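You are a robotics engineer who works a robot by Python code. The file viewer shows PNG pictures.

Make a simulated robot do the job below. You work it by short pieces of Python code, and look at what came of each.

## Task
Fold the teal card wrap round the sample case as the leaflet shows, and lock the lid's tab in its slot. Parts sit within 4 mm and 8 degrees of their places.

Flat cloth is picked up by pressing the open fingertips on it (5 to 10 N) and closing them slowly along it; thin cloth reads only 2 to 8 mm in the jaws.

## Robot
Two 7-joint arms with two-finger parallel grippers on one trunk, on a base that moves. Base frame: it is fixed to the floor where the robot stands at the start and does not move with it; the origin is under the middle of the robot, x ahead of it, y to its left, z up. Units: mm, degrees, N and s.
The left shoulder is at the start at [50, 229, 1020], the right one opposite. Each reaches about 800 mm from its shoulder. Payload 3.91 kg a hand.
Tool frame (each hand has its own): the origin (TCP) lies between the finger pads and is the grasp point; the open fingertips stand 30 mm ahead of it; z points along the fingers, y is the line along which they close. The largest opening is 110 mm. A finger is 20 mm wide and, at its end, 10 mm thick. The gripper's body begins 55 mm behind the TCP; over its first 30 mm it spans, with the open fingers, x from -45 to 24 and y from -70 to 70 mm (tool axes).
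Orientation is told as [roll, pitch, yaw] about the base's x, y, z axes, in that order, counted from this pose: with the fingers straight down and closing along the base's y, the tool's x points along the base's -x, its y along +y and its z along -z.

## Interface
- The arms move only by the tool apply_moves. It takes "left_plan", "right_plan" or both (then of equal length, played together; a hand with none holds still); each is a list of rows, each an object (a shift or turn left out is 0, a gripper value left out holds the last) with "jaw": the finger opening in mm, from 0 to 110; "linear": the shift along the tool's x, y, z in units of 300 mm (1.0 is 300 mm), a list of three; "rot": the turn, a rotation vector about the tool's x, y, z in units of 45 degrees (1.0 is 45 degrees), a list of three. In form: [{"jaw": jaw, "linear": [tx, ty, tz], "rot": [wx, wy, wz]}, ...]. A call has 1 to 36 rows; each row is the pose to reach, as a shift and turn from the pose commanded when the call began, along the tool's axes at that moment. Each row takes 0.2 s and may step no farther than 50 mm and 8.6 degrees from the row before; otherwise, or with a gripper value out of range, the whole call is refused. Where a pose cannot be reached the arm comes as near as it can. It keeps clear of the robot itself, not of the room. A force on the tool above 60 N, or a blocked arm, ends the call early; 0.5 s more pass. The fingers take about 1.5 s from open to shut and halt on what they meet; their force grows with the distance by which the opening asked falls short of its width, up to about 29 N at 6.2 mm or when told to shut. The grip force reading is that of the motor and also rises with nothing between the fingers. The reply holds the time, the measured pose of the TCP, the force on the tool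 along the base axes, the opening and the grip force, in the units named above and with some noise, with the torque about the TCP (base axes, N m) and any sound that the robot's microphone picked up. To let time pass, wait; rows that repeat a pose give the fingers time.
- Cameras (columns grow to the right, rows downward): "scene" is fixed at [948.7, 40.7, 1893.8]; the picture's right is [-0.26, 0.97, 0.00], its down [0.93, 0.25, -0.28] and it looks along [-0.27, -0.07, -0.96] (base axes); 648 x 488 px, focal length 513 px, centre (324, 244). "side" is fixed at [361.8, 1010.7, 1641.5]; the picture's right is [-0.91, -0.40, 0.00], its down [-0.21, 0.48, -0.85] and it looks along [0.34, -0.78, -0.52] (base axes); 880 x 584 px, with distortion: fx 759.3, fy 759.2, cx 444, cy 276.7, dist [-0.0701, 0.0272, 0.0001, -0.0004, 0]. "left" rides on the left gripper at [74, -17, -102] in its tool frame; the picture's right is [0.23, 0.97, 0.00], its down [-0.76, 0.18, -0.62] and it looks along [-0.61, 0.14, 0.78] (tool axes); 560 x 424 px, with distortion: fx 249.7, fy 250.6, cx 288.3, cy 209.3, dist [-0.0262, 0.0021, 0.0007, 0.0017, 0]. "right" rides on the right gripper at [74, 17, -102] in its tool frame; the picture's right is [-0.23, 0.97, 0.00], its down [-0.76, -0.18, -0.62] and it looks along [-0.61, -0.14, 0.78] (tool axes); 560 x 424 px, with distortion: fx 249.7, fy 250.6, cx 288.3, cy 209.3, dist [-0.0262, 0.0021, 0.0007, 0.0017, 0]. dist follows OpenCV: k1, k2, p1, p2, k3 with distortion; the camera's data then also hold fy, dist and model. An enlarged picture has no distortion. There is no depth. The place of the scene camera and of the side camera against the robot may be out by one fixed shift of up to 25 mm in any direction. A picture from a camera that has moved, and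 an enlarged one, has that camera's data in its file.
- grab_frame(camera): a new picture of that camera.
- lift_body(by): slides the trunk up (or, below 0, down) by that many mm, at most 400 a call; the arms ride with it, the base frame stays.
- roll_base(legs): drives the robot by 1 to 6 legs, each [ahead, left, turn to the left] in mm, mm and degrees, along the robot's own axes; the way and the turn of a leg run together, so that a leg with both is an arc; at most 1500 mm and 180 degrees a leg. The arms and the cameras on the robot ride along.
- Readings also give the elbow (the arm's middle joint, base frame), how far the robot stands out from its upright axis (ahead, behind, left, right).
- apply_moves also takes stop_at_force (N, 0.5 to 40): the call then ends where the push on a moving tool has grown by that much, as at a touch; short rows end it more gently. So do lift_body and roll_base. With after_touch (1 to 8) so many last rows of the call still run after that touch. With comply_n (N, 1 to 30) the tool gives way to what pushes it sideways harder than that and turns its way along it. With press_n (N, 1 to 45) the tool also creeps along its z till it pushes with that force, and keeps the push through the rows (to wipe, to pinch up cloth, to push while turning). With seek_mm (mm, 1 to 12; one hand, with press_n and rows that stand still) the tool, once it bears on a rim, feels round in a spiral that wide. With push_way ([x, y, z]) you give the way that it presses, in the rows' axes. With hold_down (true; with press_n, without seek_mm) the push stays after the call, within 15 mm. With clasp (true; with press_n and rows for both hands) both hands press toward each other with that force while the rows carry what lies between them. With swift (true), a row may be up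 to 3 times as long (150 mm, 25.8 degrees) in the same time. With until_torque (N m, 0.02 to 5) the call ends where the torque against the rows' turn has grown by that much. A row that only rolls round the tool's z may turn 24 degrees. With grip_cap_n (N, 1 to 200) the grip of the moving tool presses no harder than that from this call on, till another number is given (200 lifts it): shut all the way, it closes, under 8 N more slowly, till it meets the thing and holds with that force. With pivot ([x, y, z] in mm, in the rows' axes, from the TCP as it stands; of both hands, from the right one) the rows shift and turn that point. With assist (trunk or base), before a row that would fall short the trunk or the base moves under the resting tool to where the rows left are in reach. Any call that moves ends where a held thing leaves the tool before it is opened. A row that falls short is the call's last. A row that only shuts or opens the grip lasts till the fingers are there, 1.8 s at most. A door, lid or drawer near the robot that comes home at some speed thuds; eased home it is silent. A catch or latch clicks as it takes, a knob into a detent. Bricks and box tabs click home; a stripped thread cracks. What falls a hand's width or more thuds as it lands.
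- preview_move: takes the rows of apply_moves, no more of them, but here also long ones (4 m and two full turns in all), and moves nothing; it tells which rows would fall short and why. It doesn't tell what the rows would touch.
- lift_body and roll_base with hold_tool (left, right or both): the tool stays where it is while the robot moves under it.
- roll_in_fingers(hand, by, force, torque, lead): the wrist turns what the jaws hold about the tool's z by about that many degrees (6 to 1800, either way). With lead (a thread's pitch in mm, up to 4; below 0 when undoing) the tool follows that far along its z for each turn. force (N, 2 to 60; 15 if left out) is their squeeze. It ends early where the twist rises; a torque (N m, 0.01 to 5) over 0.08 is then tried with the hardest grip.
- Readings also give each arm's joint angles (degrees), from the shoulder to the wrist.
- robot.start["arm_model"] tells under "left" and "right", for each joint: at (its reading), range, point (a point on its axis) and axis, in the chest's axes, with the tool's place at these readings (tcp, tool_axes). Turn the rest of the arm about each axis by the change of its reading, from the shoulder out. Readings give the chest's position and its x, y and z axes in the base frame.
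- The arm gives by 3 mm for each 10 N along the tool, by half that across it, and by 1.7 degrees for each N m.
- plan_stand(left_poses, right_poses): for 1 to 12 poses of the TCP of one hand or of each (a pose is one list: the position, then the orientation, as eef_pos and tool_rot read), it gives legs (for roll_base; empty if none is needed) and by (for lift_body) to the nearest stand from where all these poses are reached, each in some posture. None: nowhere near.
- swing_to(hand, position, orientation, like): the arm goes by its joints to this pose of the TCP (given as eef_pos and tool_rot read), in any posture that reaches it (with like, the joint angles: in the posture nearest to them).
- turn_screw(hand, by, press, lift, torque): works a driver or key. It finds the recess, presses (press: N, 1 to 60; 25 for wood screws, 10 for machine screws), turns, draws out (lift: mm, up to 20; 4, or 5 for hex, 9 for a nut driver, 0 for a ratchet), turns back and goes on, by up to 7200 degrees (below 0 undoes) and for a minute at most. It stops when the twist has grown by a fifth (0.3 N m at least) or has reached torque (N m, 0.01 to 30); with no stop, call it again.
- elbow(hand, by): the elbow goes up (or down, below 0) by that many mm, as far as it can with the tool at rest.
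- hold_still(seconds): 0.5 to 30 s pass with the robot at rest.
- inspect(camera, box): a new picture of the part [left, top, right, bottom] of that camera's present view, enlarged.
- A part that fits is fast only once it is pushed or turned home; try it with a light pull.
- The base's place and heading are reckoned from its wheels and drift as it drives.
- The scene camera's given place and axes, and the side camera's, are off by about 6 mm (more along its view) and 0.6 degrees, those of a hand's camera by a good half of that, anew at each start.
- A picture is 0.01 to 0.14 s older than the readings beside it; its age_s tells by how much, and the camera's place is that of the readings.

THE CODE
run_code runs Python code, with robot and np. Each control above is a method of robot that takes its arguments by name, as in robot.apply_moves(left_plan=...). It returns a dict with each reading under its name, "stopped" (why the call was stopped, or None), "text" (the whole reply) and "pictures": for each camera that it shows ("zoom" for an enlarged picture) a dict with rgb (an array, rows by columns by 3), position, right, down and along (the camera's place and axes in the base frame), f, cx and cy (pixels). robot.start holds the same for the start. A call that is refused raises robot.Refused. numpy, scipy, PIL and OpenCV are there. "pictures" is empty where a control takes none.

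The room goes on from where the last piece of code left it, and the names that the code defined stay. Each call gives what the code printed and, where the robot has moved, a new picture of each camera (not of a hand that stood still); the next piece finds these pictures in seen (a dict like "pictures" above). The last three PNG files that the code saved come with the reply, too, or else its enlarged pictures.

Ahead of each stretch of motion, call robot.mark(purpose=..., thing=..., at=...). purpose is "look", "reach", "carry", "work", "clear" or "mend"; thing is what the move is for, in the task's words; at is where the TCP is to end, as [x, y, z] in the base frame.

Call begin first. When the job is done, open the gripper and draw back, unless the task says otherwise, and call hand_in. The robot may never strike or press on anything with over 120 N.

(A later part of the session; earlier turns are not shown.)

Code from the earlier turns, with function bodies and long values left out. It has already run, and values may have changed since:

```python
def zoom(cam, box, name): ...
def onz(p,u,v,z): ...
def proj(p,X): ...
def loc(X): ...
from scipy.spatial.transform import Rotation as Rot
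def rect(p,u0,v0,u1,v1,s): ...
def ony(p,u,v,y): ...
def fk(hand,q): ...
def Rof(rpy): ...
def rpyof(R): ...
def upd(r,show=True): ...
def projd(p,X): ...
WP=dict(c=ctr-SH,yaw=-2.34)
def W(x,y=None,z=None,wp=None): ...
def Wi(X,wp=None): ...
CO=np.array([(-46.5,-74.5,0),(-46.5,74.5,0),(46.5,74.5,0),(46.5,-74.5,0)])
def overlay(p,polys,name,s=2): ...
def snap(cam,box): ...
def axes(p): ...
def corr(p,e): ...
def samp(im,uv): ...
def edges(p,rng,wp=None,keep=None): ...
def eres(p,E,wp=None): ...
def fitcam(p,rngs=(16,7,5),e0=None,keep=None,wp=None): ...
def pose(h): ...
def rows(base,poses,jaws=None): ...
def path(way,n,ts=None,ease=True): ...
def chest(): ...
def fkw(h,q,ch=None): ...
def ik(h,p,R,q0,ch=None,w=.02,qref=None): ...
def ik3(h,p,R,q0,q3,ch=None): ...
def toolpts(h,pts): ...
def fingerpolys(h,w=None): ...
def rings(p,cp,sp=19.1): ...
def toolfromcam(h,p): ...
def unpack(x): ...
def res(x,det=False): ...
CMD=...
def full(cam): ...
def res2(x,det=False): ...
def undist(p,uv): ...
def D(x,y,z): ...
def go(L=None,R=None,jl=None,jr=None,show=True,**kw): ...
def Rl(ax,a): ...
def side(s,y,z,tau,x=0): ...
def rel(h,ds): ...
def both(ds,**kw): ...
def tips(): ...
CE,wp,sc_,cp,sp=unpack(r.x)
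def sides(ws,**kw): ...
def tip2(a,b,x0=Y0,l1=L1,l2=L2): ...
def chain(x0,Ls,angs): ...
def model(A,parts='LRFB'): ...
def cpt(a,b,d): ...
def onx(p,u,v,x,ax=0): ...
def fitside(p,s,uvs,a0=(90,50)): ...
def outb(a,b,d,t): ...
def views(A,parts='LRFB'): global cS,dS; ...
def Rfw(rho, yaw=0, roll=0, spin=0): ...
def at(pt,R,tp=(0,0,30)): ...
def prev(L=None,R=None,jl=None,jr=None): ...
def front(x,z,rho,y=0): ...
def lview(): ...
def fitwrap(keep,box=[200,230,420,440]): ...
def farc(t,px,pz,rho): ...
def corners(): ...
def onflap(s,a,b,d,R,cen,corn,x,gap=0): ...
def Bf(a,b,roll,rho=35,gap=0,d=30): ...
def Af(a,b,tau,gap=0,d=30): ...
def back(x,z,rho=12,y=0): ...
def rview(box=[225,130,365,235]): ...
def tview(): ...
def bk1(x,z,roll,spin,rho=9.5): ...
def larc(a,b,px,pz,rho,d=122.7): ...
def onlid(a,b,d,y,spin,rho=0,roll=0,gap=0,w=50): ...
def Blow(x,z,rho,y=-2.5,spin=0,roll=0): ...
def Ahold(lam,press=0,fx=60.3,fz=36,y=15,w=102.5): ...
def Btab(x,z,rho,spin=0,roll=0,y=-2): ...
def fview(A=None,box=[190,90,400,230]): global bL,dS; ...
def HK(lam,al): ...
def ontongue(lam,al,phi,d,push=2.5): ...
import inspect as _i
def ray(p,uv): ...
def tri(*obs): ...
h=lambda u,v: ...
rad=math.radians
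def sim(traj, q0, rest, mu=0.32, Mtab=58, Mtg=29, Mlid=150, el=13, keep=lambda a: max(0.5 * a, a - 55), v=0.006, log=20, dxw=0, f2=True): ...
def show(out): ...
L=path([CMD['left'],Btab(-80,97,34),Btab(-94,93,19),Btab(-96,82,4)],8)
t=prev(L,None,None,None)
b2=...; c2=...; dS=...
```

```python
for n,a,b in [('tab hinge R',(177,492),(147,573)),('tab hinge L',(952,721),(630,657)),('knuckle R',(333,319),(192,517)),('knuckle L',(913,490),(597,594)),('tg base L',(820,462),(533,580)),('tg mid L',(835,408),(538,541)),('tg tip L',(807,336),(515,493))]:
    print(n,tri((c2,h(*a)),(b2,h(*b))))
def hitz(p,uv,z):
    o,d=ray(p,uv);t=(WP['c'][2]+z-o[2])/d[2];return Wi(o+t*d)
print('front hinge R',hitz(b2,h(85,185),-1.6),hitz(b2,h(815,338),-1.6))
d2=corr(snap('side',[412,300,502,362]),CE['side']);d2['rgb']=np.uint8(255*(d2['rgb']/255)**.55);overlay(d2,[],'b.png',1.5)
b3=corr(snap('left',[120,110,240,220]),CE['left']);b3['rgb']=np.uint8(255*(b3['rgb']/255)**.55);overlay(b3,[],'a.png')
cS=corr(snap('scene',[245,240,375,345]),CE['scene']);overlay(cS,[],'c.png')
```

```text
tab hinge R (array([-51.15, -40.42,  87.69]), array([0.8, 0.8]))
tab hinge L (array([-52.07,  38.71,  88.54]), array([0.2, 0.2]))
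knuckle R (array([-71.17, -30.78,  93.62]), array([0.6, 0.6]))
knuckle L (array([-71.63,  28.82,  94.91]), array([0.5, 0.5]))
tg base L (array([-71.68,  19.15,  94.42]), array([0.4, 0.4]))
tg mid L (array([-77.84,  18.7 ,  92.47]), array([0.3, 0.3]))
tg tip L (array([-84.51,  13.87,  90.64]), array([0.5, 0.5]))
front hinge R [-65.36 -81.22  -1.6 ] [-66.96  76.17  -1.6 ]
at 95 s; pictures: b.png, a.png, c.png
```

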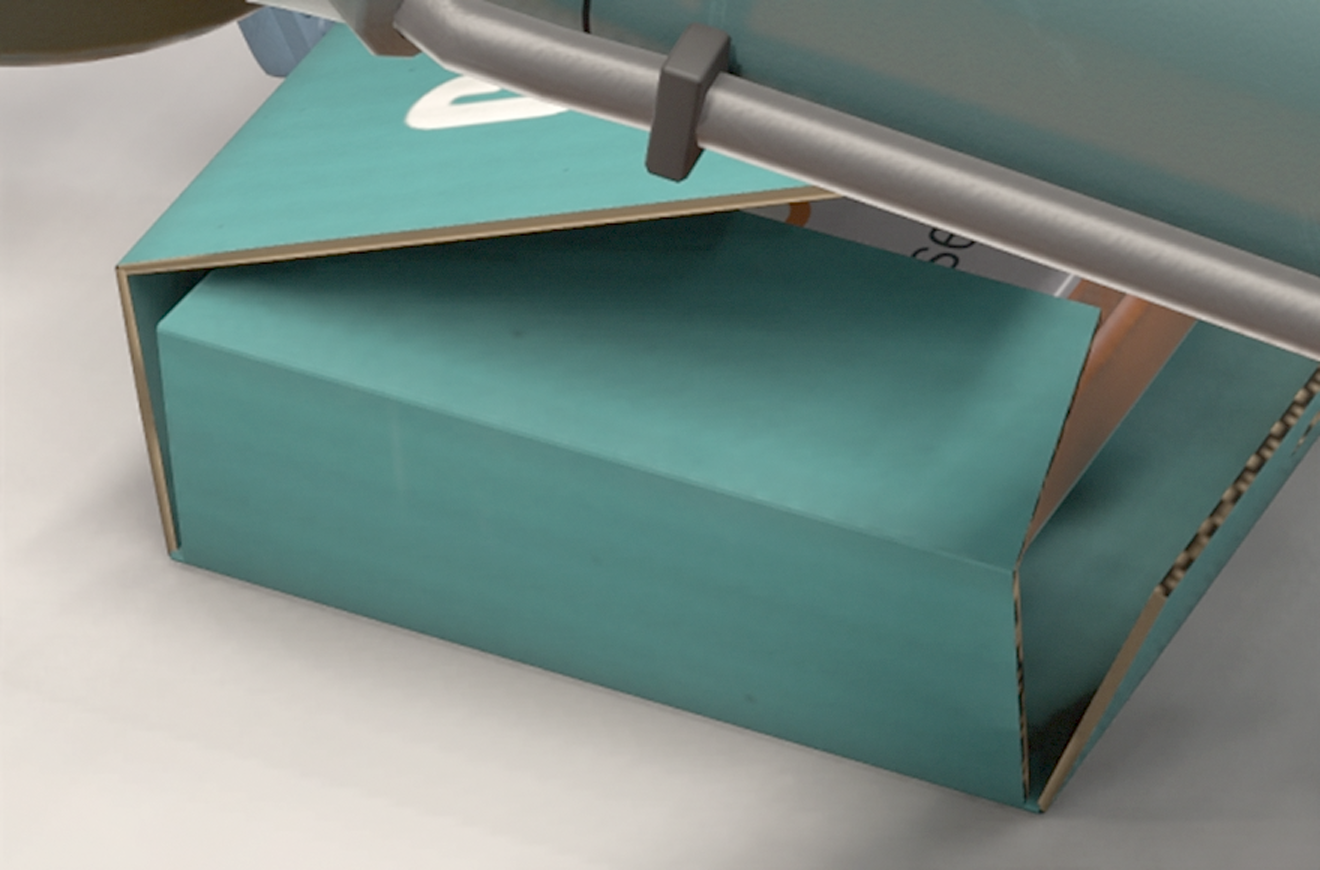

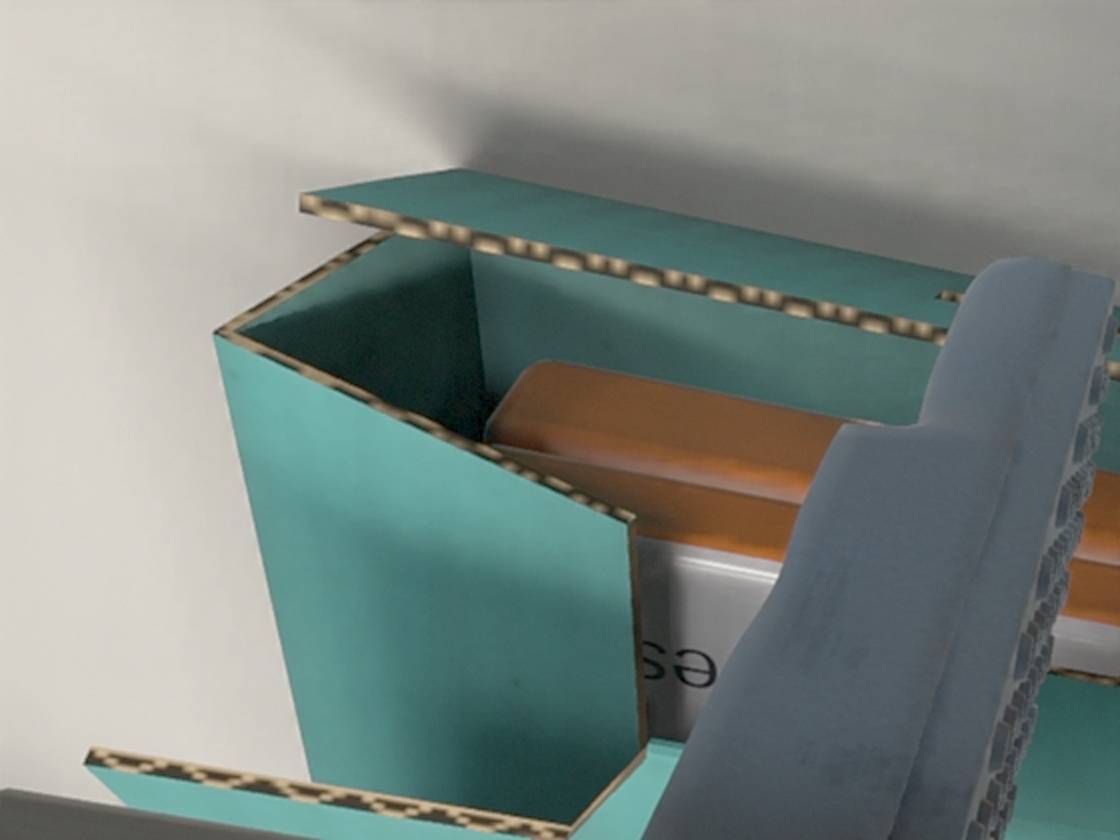

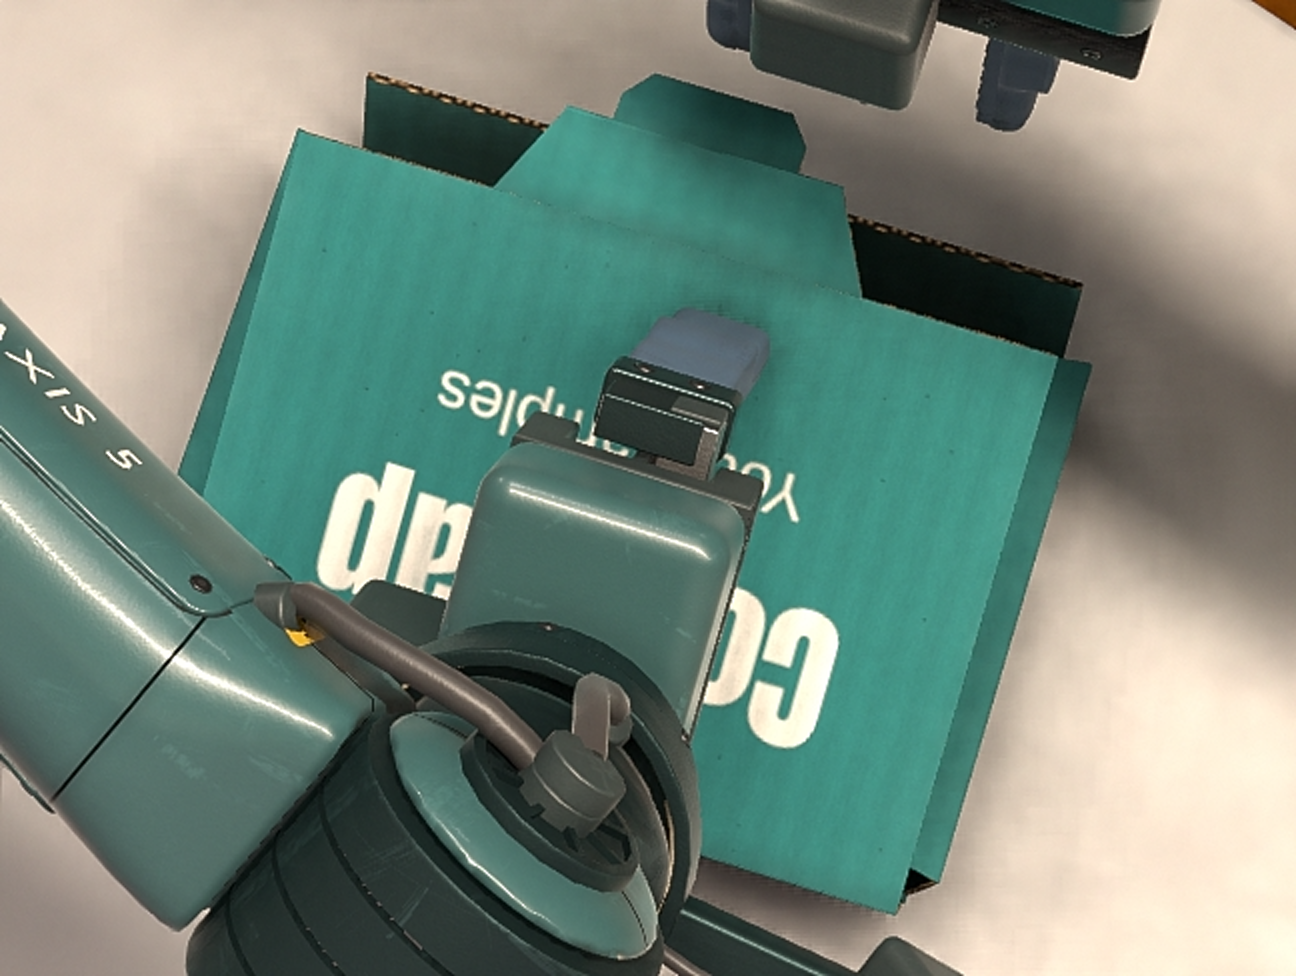

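```python
way=[(-96,82,4),(-88,83,0),(-84,78,-1),(-80,72,-1),(-75,67,2),(-67,65,12),(-58,67,26),(-50,72,39),(-43,76,47)]
for off in(-3,-5,-7):
  for mu in(.25,.35):
    o=sim([(x+off,z,r,0,0,21.6) for x,z,r in way],[0,22,4,34,68],[4,34,68],mu=mu,f2=False)
    print(off,mu,[(round(a['q'][2]),round(a['q'][3]),round(a['F'][0],1)) for a in o])
L=path([CMD['left']]+[Btab(*w) for w in way[1:]],18,ts=[0,1.6,3,4.4,6,8,10.6,13.2,15.2])
print(prev(L,None,None,None))
```

```text
-3 0.25 [(4, 34, 0.0), (5, 36, -0.9), (10, 53, -3.2), (11, 82, -2.2), (9, 107, -2.3), (6, 129, -2.2), (2, 149, -2.4), (-4, 163, -3.0)]
-3 0.35 [(4, 34, 0.0), (5, 36, -0.9), (10, 53, -3.2), (11, 82, -2.2), (10, 107, -2.3), (7, 129, -2.3), (2, 149, -2.6), (-4, 163, -3.3)]
-5 0.25 [(4, 34, 0.0), (4, 34, 0.0), (8, 43, -2.5), (9, 70, -2.6), (9, 98, -2.3), (6, 121, -2.2), (3, 145, -2.1), (-2, 161, -2.6)]
-5 0.35 [(4, 34, 0.0), (4, 34, 0.0), (8, 43, -2.5), (9, 70, -2.6), (9, 98, -2.3), (7, 121, -2.2), (4, 145, -2.2), (-1, 161, -2.9)]
-7 0.25 [(4, 34, 0.0), (4, 34, 0.0), (5, 37, -1.0), (9, 53, -3.4), (6, 85, -2.6), (3, 109, -2.3), (-2, 133, -1.8), (0, 159, -1.7)]
-7 0.35 [(4, 34, 0.0), (4, 34, 0.0), (5, 37, -1.0), (9, 53, -3.4), (6, 86, -2.6), (3, 110, -2.3), (-1, 133, -1.8), (0, 159, -1.7)]
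every row is in reach
at 95 s; pictures: scene, side
```

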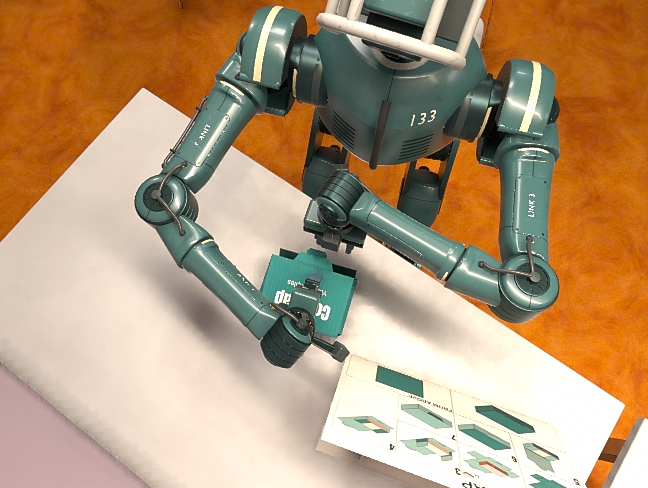

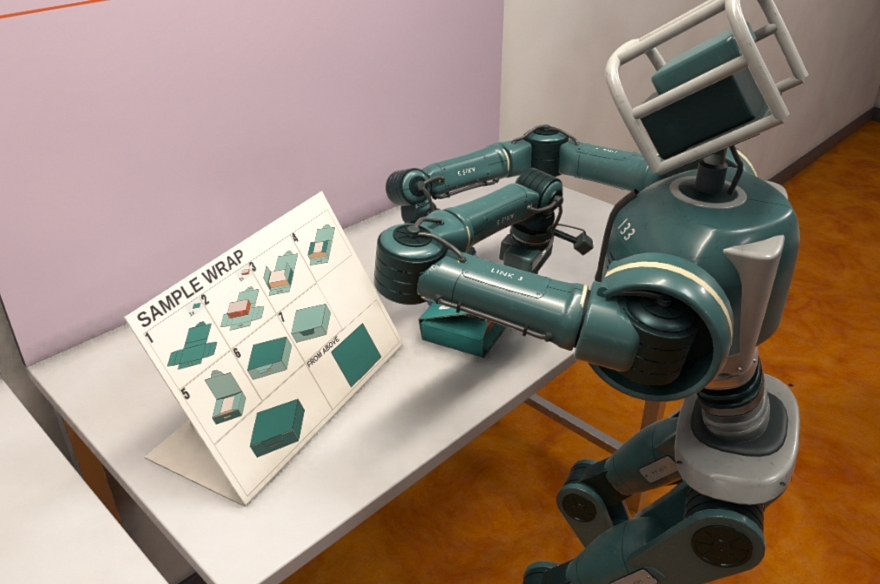

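```python
L=path([CMD['left']]+[Btab(*w) for w in way[1:6]],10,ts=[0,1.6,3,4.4,6,8.4])
robot.mark(purpose='work',thing="lid's tab",at=L[-1][0].tolist())
go(L,None)
def look(A=None,lb=[150,90,400,280]):
    global b2,c2,dS
    c2=corr(snap('scene',[285,235,350,285]),CE['scene']);overlay(c2,[],'c.png',1.5)
    b2=corr(snap('left',lb),CE['left']);b2['rgb']=np.uint8(255*(b2['rgb']/255)**.65);overlay(b2,[],'a.png')
    dS=corr(snap('side',[435,265,535,365]),CE['side']);dS['rgb']=np.uint8(255*(dS['rgb']/255)**.7);overlay(dS,[W(p) for p in model(A,'LFB')] if A else [],'b.png',1)
look()
```

```text
t 97.6 stopped: None {}
  left tip [-78.13  25.83  63.09] cmd [-76.78  27.    62.92] [0.2, -12.0, -2.3] F [-1.7, 0.4, 1.2] M [0.03, -0.01, -0.05] jaw 47.7 0.0
  right tip [13.03 14.76 57.94] cmd [14.33 15.   59.15] [-26.3, 0.0, -92.5] F [1.3, 0.0, 0.5] M [0.0, -0.04, 0.03] jaw 102.6 0.1
at 98 s; pictures: scene, left, side, c.png, a.png, b.png
```

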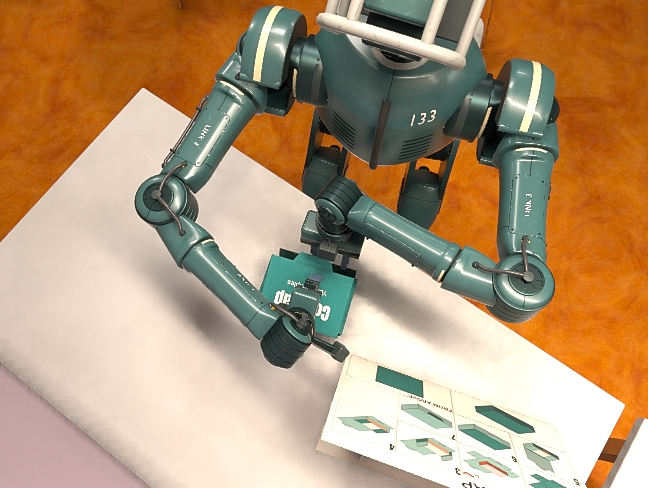

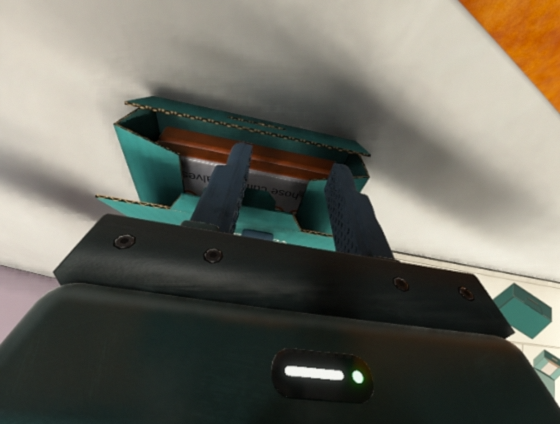

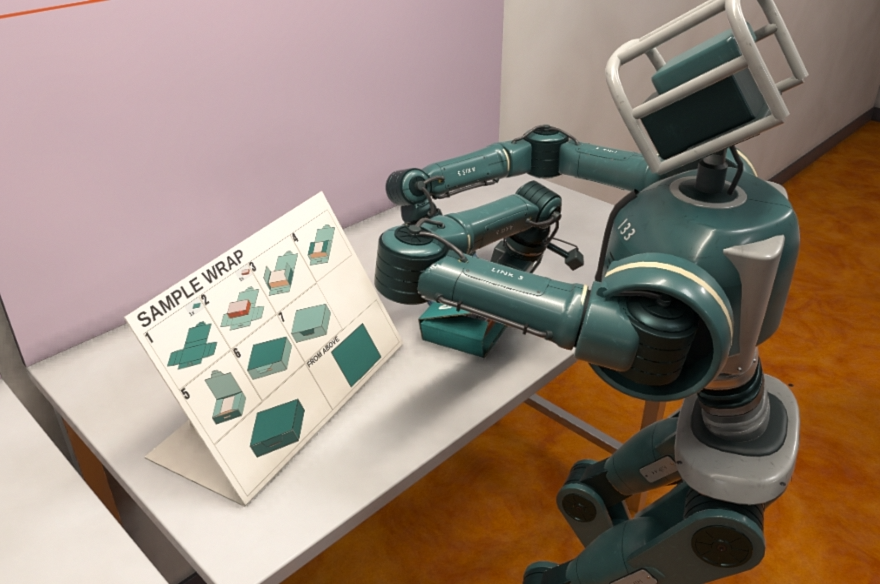

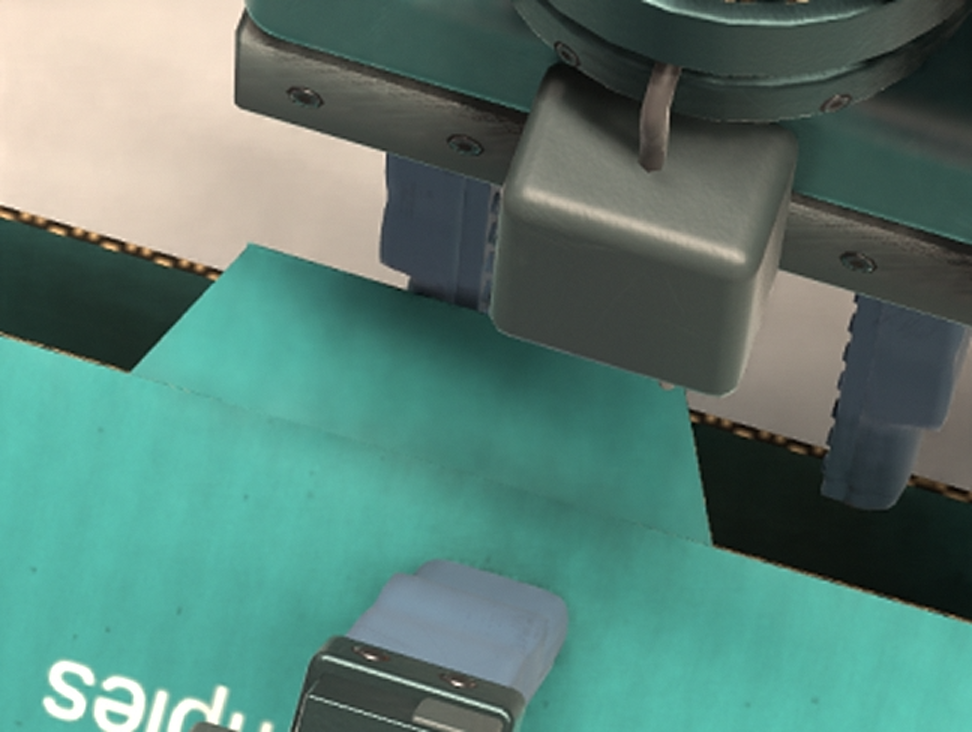

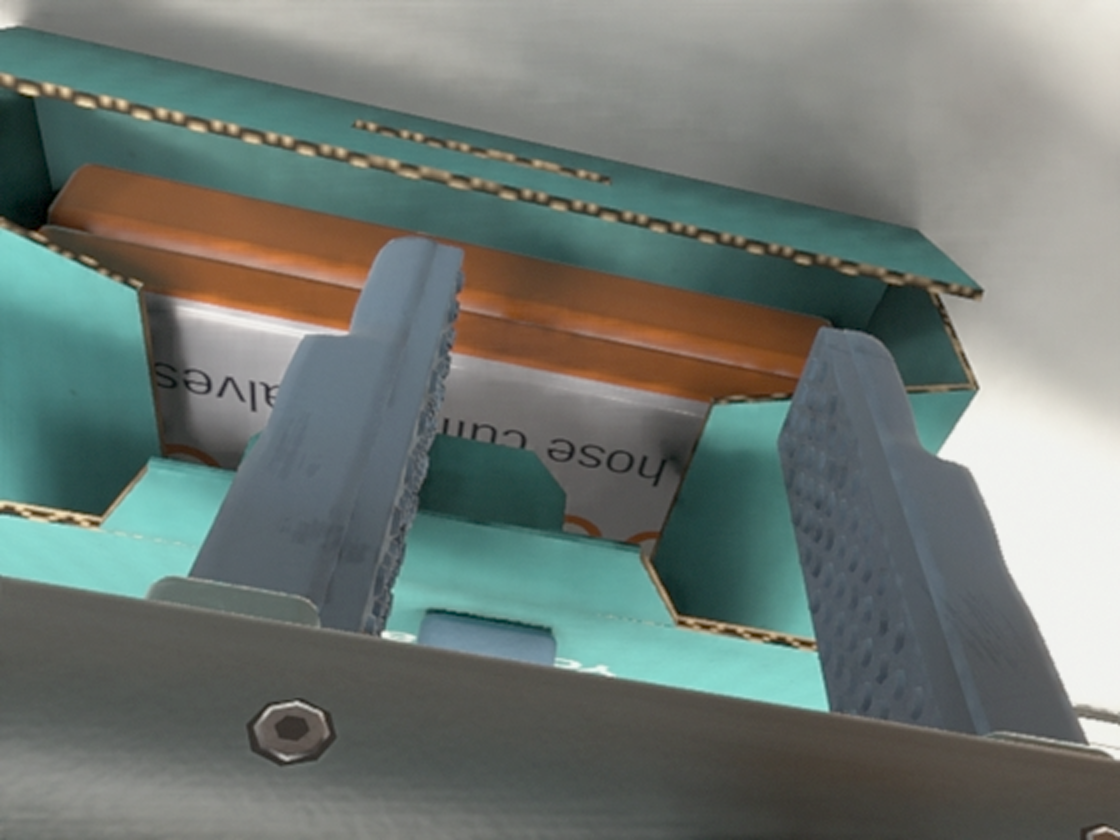

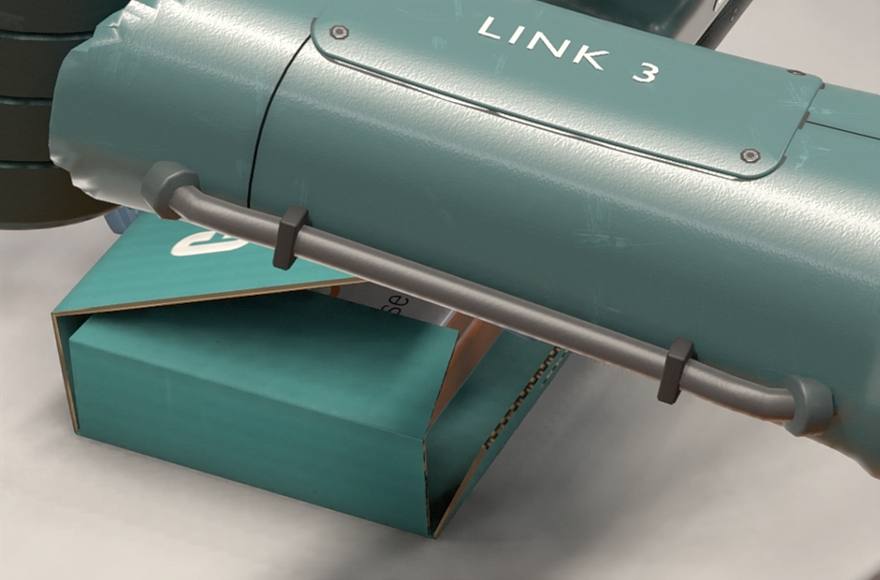

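```python
L=path([CMD['left'],Btab(-58,67,26),Btab(-48.5,72.5,41)],7)
robot.mark(purpose='work',thing="lid's tab",at=L[-1][0].tolist())
go(L,None)
look(lb=[140,30,440,260])
```

```text
t 99.4 stopped: None {}
  left tip [-58.04  26.58  67.76] cmd [-56.05  27.    65.94] [-0.3, -41.2, -2.4] F [-2.1, 0.9, 0.3] M [-0.03, -0.01, -0.02] jaw 47.7 0.0
  right tip [14.52 14.02 58.76] cmd [14.33 15.   59.15] [-26.4, 0.0, -92.5] F [3.5, -0.3, 1.0] M [0.05, 0.12, 0.04] jaw 102.5 0.3
at 99 s; pictures: scene, left, side, c.png, a.png, b.png
```

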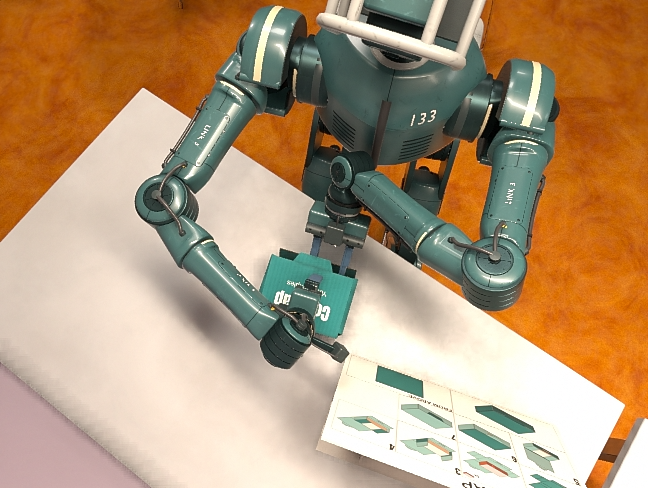

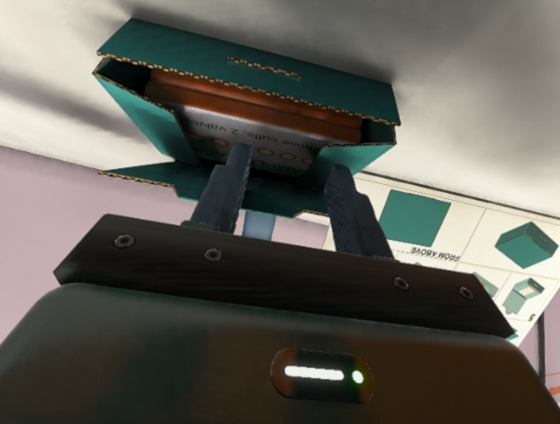

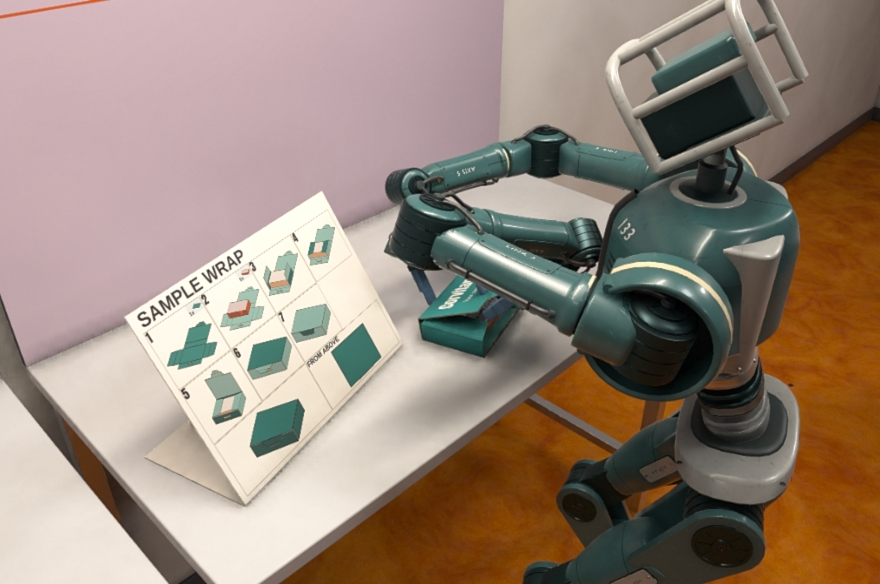

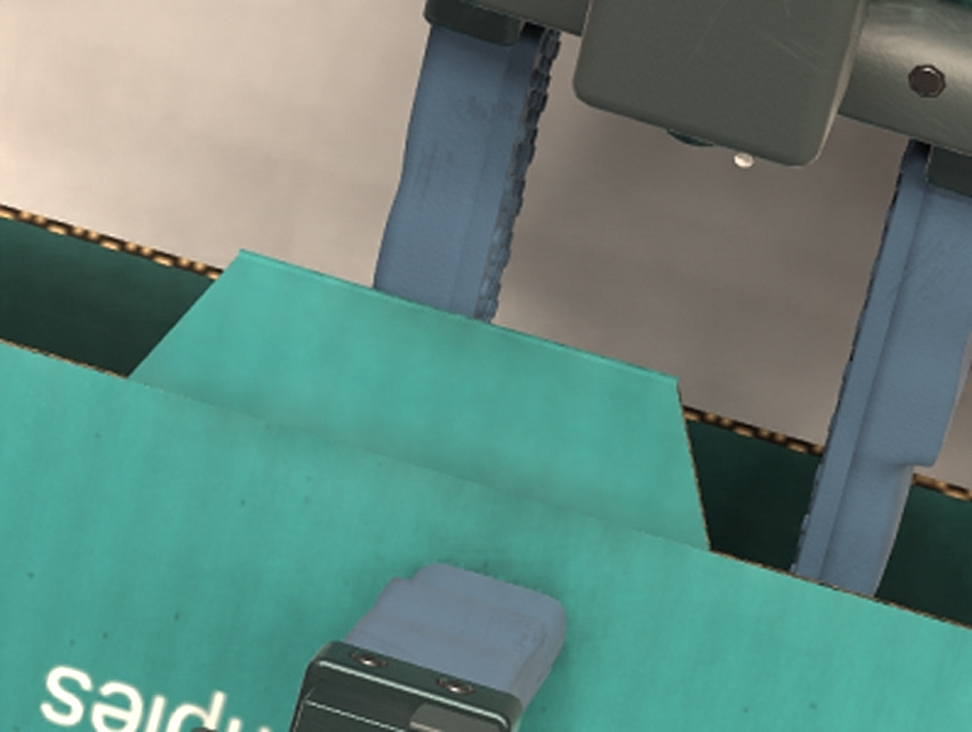

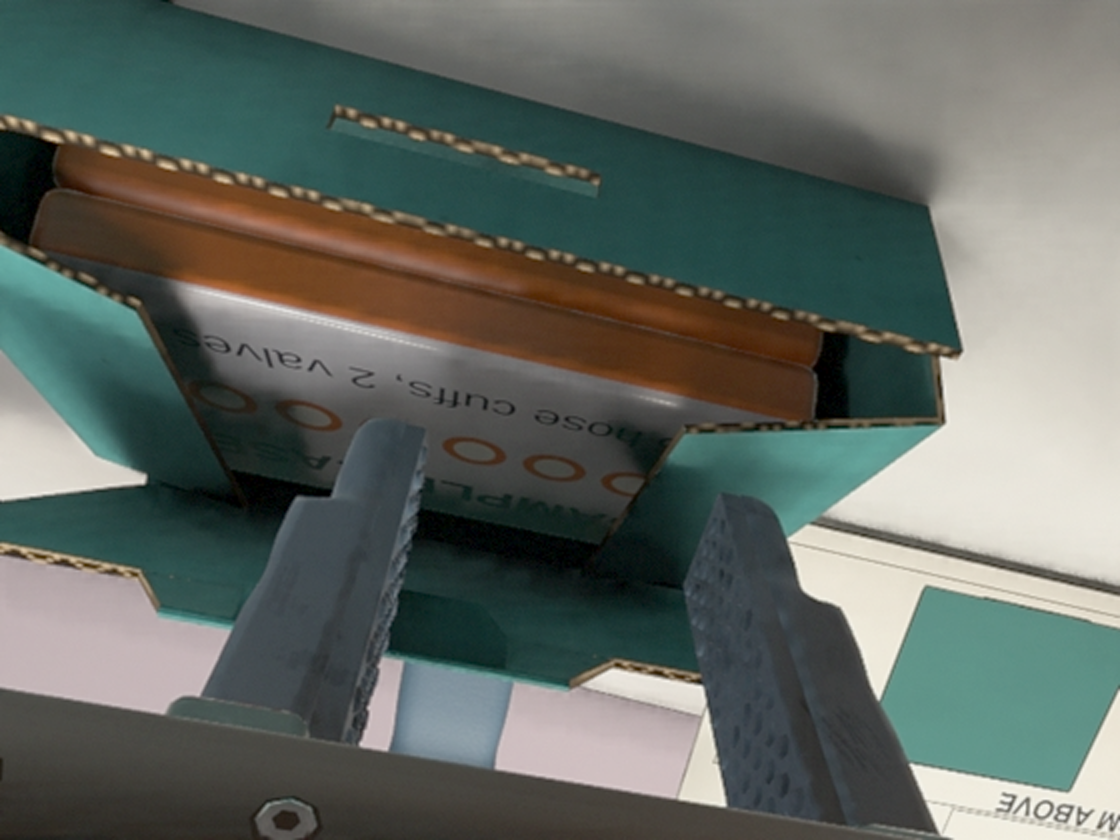

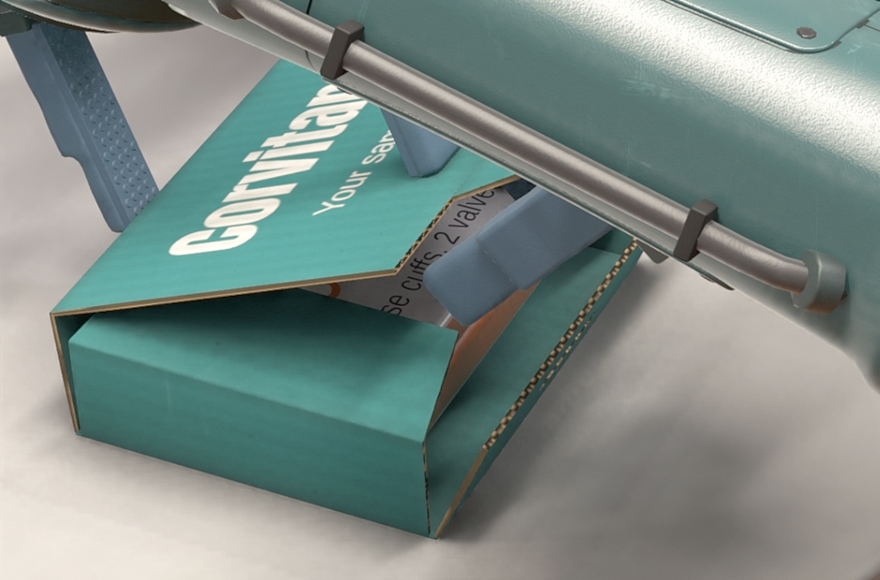

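```python
g=lambda u,v:(u/1.5,v/1.5)
Hh=tri((c2,g(710,550)),(b2,h(612,668)));Kk=tri((c2,g(678,379)),(b2,h(570,689)));print(Hh,Kk,tri((c2,g(241,250)),(b2,h(157,612))))
K_=Kk[0]
for s in range(100,150,5):
    T_=np.array([K_[0]-13.1*np.cos(rad(s)),14,K_[2]-.5-13.1*np.sin(rad(s))]);print(s,projd(b2,[W(T_)])[0]*2)
print('finger',Wi(toolpts('left',[(-10,-29,30),(-10,-29,0)])))
print('side cam corners',hitz(dS,(77,435),-1.6),hitz(dS,(436,539),-1.6))
print('fw top L',tri((dS,(487,450)),(b2,h(960,354))),'side wall top L',tri((dS,(423,442)),(b2,h(943,424))),'front hinge L',tri((dS,(437,538)),(b2,h(929,206))))
b3=corr(snap('left',[70,0,230,130]),CE['left']);b3['rgb']=np.uint8(255*(b3['rgb']/255)**.55)
def sh(P,dx,dy,dyaw):
    P=np.array(P,float);return W(P@Rot.from_euler('z',dyaw,degrees=True).as_matrix().T+[dx,dy,0])
A=dict(L=[88,80],R=[83,82],F=[68],B=[80,78,0,140])
ps=[sh(p,-7,-1,.6) for p in model(A,'LRF')]+[sh(CO+[7.8,0,z],-7,-1,.6) for z in(34.5,)]
overlay(b3,ps,'b.png');overlay(b2,ps,'a.png');overlay(dS,ps+[sh(p,-7,-1,.6) for p in model(A,'B')],'c.png',1.5)
```

```text
(array([-50.49,  38.63,  89.56]), array([0.2, 0.2])) (array([-69.21,  28.67,  97.59]), array([0.5, 0.5])) (array([-68.4 , -30.89,  97.45]), array([0.6, 0.6]))
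100 [483.13 586.62]
105 [482.22 589.95]
110 [481.23 593.79]
115 [480.16 598.11]
120 [479.03 602.86]
125 [477.84 608.  ]
130 [476.61 613.51]
135 [475.33 619.34]
140 [474.03 625.45]
145 [472.7  631.81]
finger [[-50.55  -2.41  74.46]
 [-70.31  -2.29  97.03]]
side cam corners [53.07 81.9  -1.6 ] [-66.27  80.46  -1.6 ]
fw top L (array([-81.05,  80.13,  35.9 ]), array([0.2, 0.2])) side wall top L (array([-64.28,  88.06,  38.37]), array([0.1, 0.1])) front hinge L (array([-66.64,  80.45,  -1.23]), array([0.1, 0.1]))
at 99 s; pictures: b.png, a.png, c.png
```

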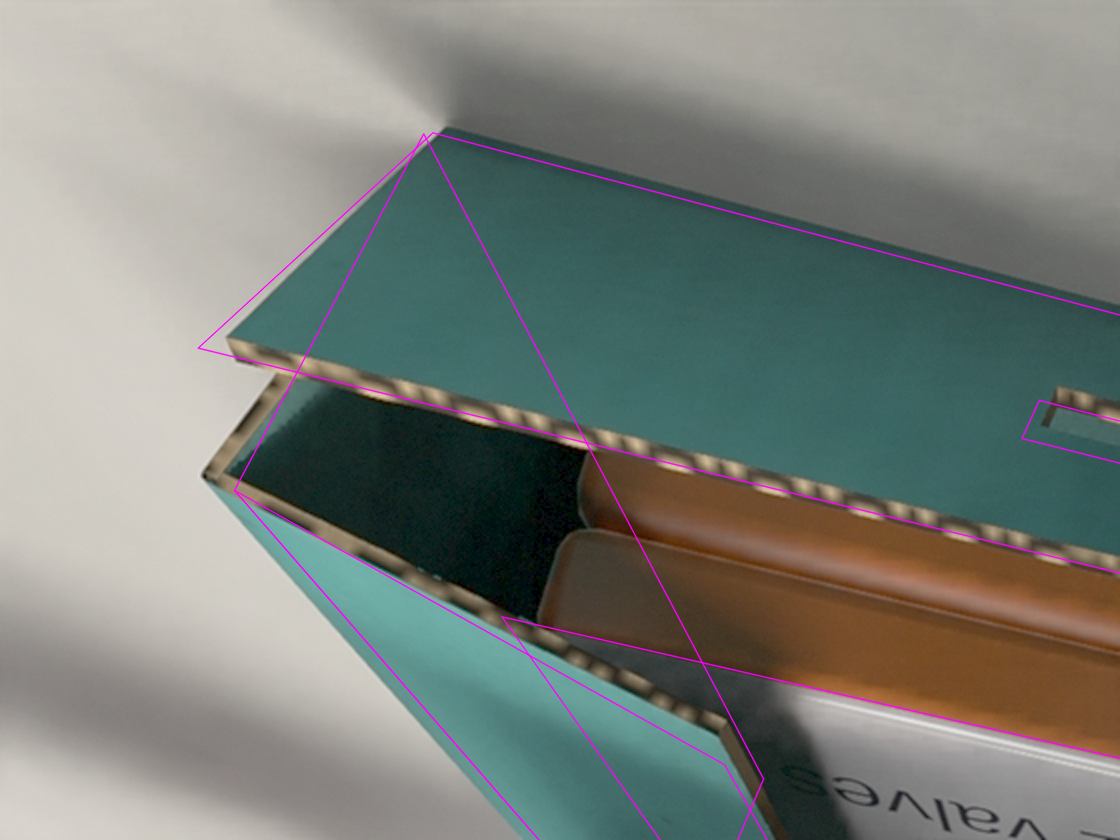

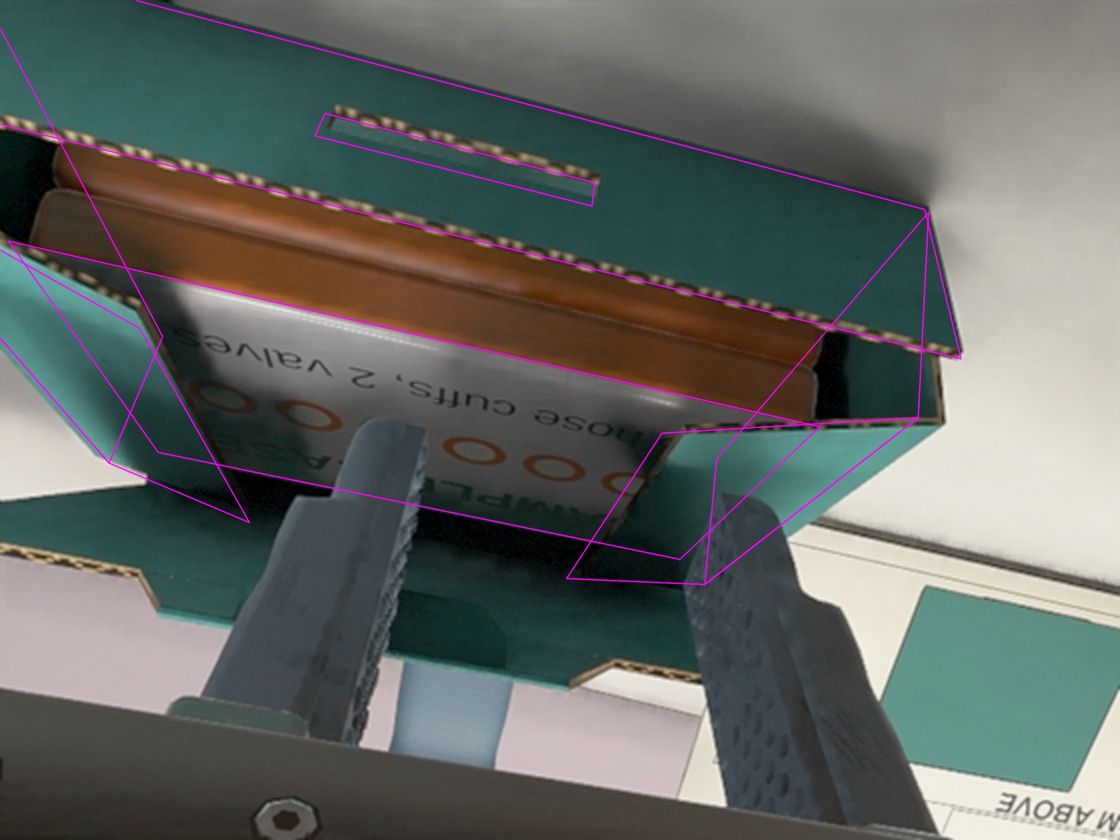

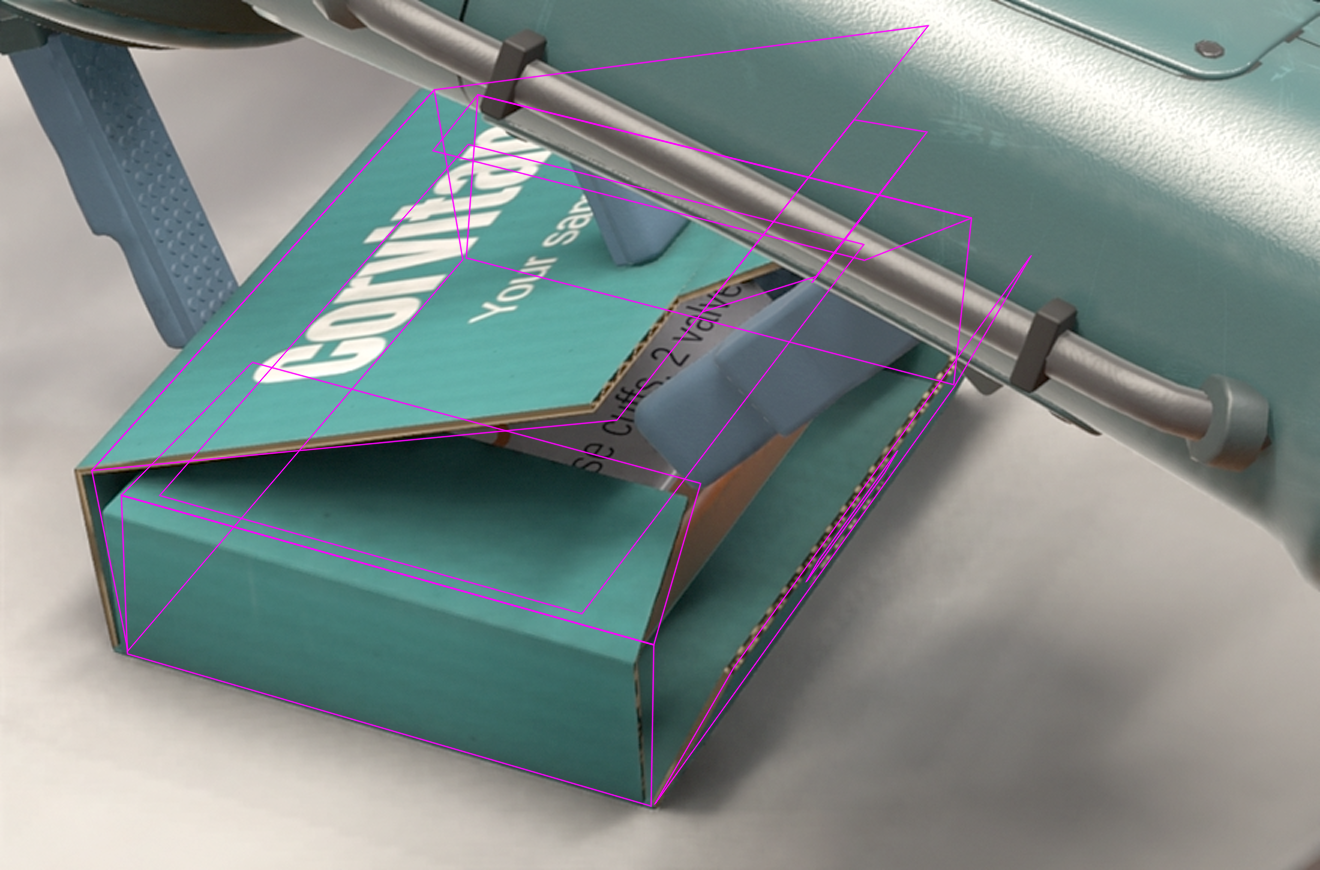

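```python
src=_i.getsource(sim).replace('def sim(','def sim2(').replace('complex(58.9+q[0],42.2)','complex(57.7+q[0],42.2)').replace('complex(-58.4+dxw,-.8)','complex(-58.4+dxw+q[0],-.8)').replace("return ((4,-1j*(p-O)),)","return ((0,1),(4,-1j*(p-O)))").replace('Q[0]+=-2.2*q[0]','Q[0]+=-1.9*q[0]').replace('max(0,-q[1])*10','max(0,-.007-q[1])*10').replace('2.2*q[5]','3*q[5]')
exec(src)
# x1,z1,x2,z2,lid limit
plan=[(-90,48,-70,33,0),(-83,47,-61,33,0),(-78,44,-57,32,0),(-76,37,-56,31,0),(-72.5,31.5,-55,30,1),(-68,28.5,-54.5,30,1.5),(-64,30.5,-54,30,1.5),(-60,30,-54,30,1.5),(-57,27,-54,29,0),(-54,24,-54,28,-.5)]
def run(ex,ez,rt=90,verbose=False,**kw):
    o=sim2([(a+ex,b+ez,25,c-a,d-b,e) for a,b,c,d,e in plan],[0,0,4,rt,74],[4,rt,68],**kw)
    if verbose: show(o)
    else: print(ex,ez,rt,[(round(a['q'][2]),round(a['T'].real-a['q'][0],1),round(a['T'].imag,1)) for a in o[2:]],'wall',[round(a['q'][4]) for a in o[1::2]])
run(0,0,90,True)
for ex in(-2,0,2):
    for ez in(-2,0,2): run(ex,ez)
run(0,0,80);run(0,0,100)
```

```text
[-83.  47.  25.  22. -14.   0.] q [ 2.   0.3  4.  90.  81.2] E (-84.3,47.2) K (-83.9,41.5) T (-83.1,28.5) F [-3.9  0.6] ['f2>w@34.5:3.7'] [ 4 90 68]
[-78.  44.  25.  21. -12.   0.] q [ 2.1  0.3  4.1 90.  87.6] E (-79.3,44.4) K (-83.8,41.5) T (-83.0,28.4) F [-4.   1.1] ['tab>f1@0.0:0.2', 'f2>w@33.2:3.7', 'lid>f2@10.7:0.2'] [ 4 90 68]
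[-76.  37.  25.  20.  -6.   0.] q [ 3.  -0.4 16.6 90.  86.8] E (-77.9,37.8) K (-82.1,35.1) T (-78.2,22.6) F [-5.7  2.5] ['tab>f1@0.1:2.7', 'f2>w@32.7:3.8', 'lid>f2@9.6:1.9'] [ 4 90 68]
[-72.5  31.5  25.   17.5  -1.5   1. ] q [ 3.6 -0.5 33.8 90.  86.8] E (-74.8,32.8) K (-78.8,29.3) T (-71.4,18.5) F [-6.8  4. ] ['f1>tab@15.7:4.0', 'w>lid@117.6:0.2', 'f2>w@32.2:4.0'] [17. 90. 68.]
[-68.   28.5  25.   13.5   1.5   1.5] q [ 4.2 -0.4 52.4 90.  85.8] E (-70.7,29.3) K (-73.5,24.5) T (-63.0,16.6) F [-8.   2.4] ['f1>tab@15.5:4.0', 'f2>w@31.7:4.0'] [26. 90. 68.]
[-64.   30.5  25.   10.   -0.5   1.5] q [ 4.8 -0.4 58.4 90.  85. ] E (-67.0,31.2) K (-71.1,23.3) T (-59.9,16.5) F [-9.1  2.1] ['f1>tab@12.2:5.0', 'f2>w@31.7:4.0'] [29. 90. 68.]
[-60.   30.   25.    6.    0.    1.5] q [ 6.3 -0.4 64.9 89.9 82.1] E (-64.0,30.8) K (-67.5,22.3) T (-55.6,16.8) F [-12.    2.4] ['f1>tab@11.8:11.9', 'w>tab@1.3:1.6', 'wl>tg@13.0:3.8'] [33. 90. 68.]
[-57.  27.  25.   3.   2.   0.] q [ 7.9 -0.6 66.4 90.6 82.5] E (-62.0,29.8) K (-65.3,21.6) T (-53.2,16.6) F [-15.1   8.5] ['f1>tab@12.1:17.2', 'w>tab@0.7:0.6', 'tg>wl@18.3:7.0', 'wl>tg@12.3:5.6', 'w>lid@120.7:1.1'] [33. 90. 68.]
[-54.   24.   25.    0.    4.   -0.5] q [ 9.7 -0.7 66.5 91.  82.6] E (-60.2,29.2) K (-63.4,21.4) T (-51.3,16.5) F [-18.5  15.8] ['f1>tab@12.5:23.1', 'w>tab@0.5:0.6', 'tg>wl@18.2:8.3', 'tg>wl@16.8:3.0', 'wl>tg@12.2:5.6', 'w>lid@120.6:5.5'] [33. 90. 68.]
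-2 -2 90 [(18, -80.7, 22.0), (37, -73.9, 18.1), (52, -67.3, 16.6), (58, -64.7, 16.6), (65, -61.9, 16.9), (66, -61.2, 16.9), (68, -60.5, 16.6)] wall [83, 83, 82, 83]
-2 0 90 [(14, -82.0, 23.2), (31, -76.0, 19.0), (48, -69.2, 16.9), (52, -67.2, 16.6), (65, -62.0, 16.8), (66, -61.2, 16.6), (67, -61.0, 16.5)] wall [84, 84, 82, 82]
-2 2 90 [(11, -83.1, 24.4), (26, -78.0, 20.1), (42, -71.6, 17.3), (45, -70.2, 17.0), (65, -62.0, 16.8), (65, -61.5, 16.6), (66, -61.1, 16.6)] wall [85, 85, 83, 82]
0 -2 90 [(21, -79.7, 21.3), (40, -72.5, 17.6), (57, -65.0, 16.4), (64, -62.1, 17.0), (66, -61.7, 17.2), (70, -59.4, 17.5), (72, -58.7, 17.5)] wall [86, 87, 85, 89]
0 0 90 [(17, -81.2, 22.6), (34, -75.0, 18.5), (52, -67.3, 16.6), (58, -64.7, 16.5), (65, -61.9, 16.8), (66, -61.1, 16.6), (67, -61.0, 16.5)] wall [88, 87, 85, 83]
0 2 90 [(15, -82.0, 24.2), (27, -77.6, 19.9), (46, -69.9, 16.9), (51, -67.9, 16.6), (65, -62.0, 16.7), (66, -61.4, 16.6), (66, -61.0, 16.6)] wall [86, 86, 85, 82]
2 -2 90 [(23, -79.2, 21.0), (41, -72.1, 17.4), (61, -63.4, 16.5), (79, -56.6, 21.2), (93, -51.2, 23.7), (103, -47.6, 24.9), (105, -46.9, 25.3)] wall [89, 88, 90, 90]
2 0 90 [(22, -79.7, 22.1), (37, -73.5, 18.0), (58, -65.0, 16.5), (67, -61.9, 17.4), (66, -61.9, 19.5), (71, -59.4, 18.4), (77, -56.7, 18.1)] wall [83, 82, 81, 83]
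2 2 90 [(17, -81.2, 23.7), (33, -75.3, 19.1), (52, -67.4, 17.0), (60, -64.0, 16.9), (66, -61.9, 17.0), (68, -61.0, 18.3), (71, -58.9, 18.4)] wall [83, 82, 82, 83]
0 0 80 [(17, -83.5, 22.1), (34, -77.0, 17.4), (52, -68.8, 14.9), (58, -66.0, 14.7), (69, -61.7, 14.0), (72, -61.4, 12.5), (96, -60.9, 7.3)] wall [88, 87, 85, 83]
0 0 100 [(17, -79.1, 23.4), (34, -73.2, 19.9), (52, -66.0, 18.5), (58, -63.7, 18.6), (78, -56.3, 21.1), (94, -50.6, 23.7), (97, -49.8, 24.3)] wall [88, 87, 85, 85]
at 99 s; pictures: none, as the robot has not moved
```

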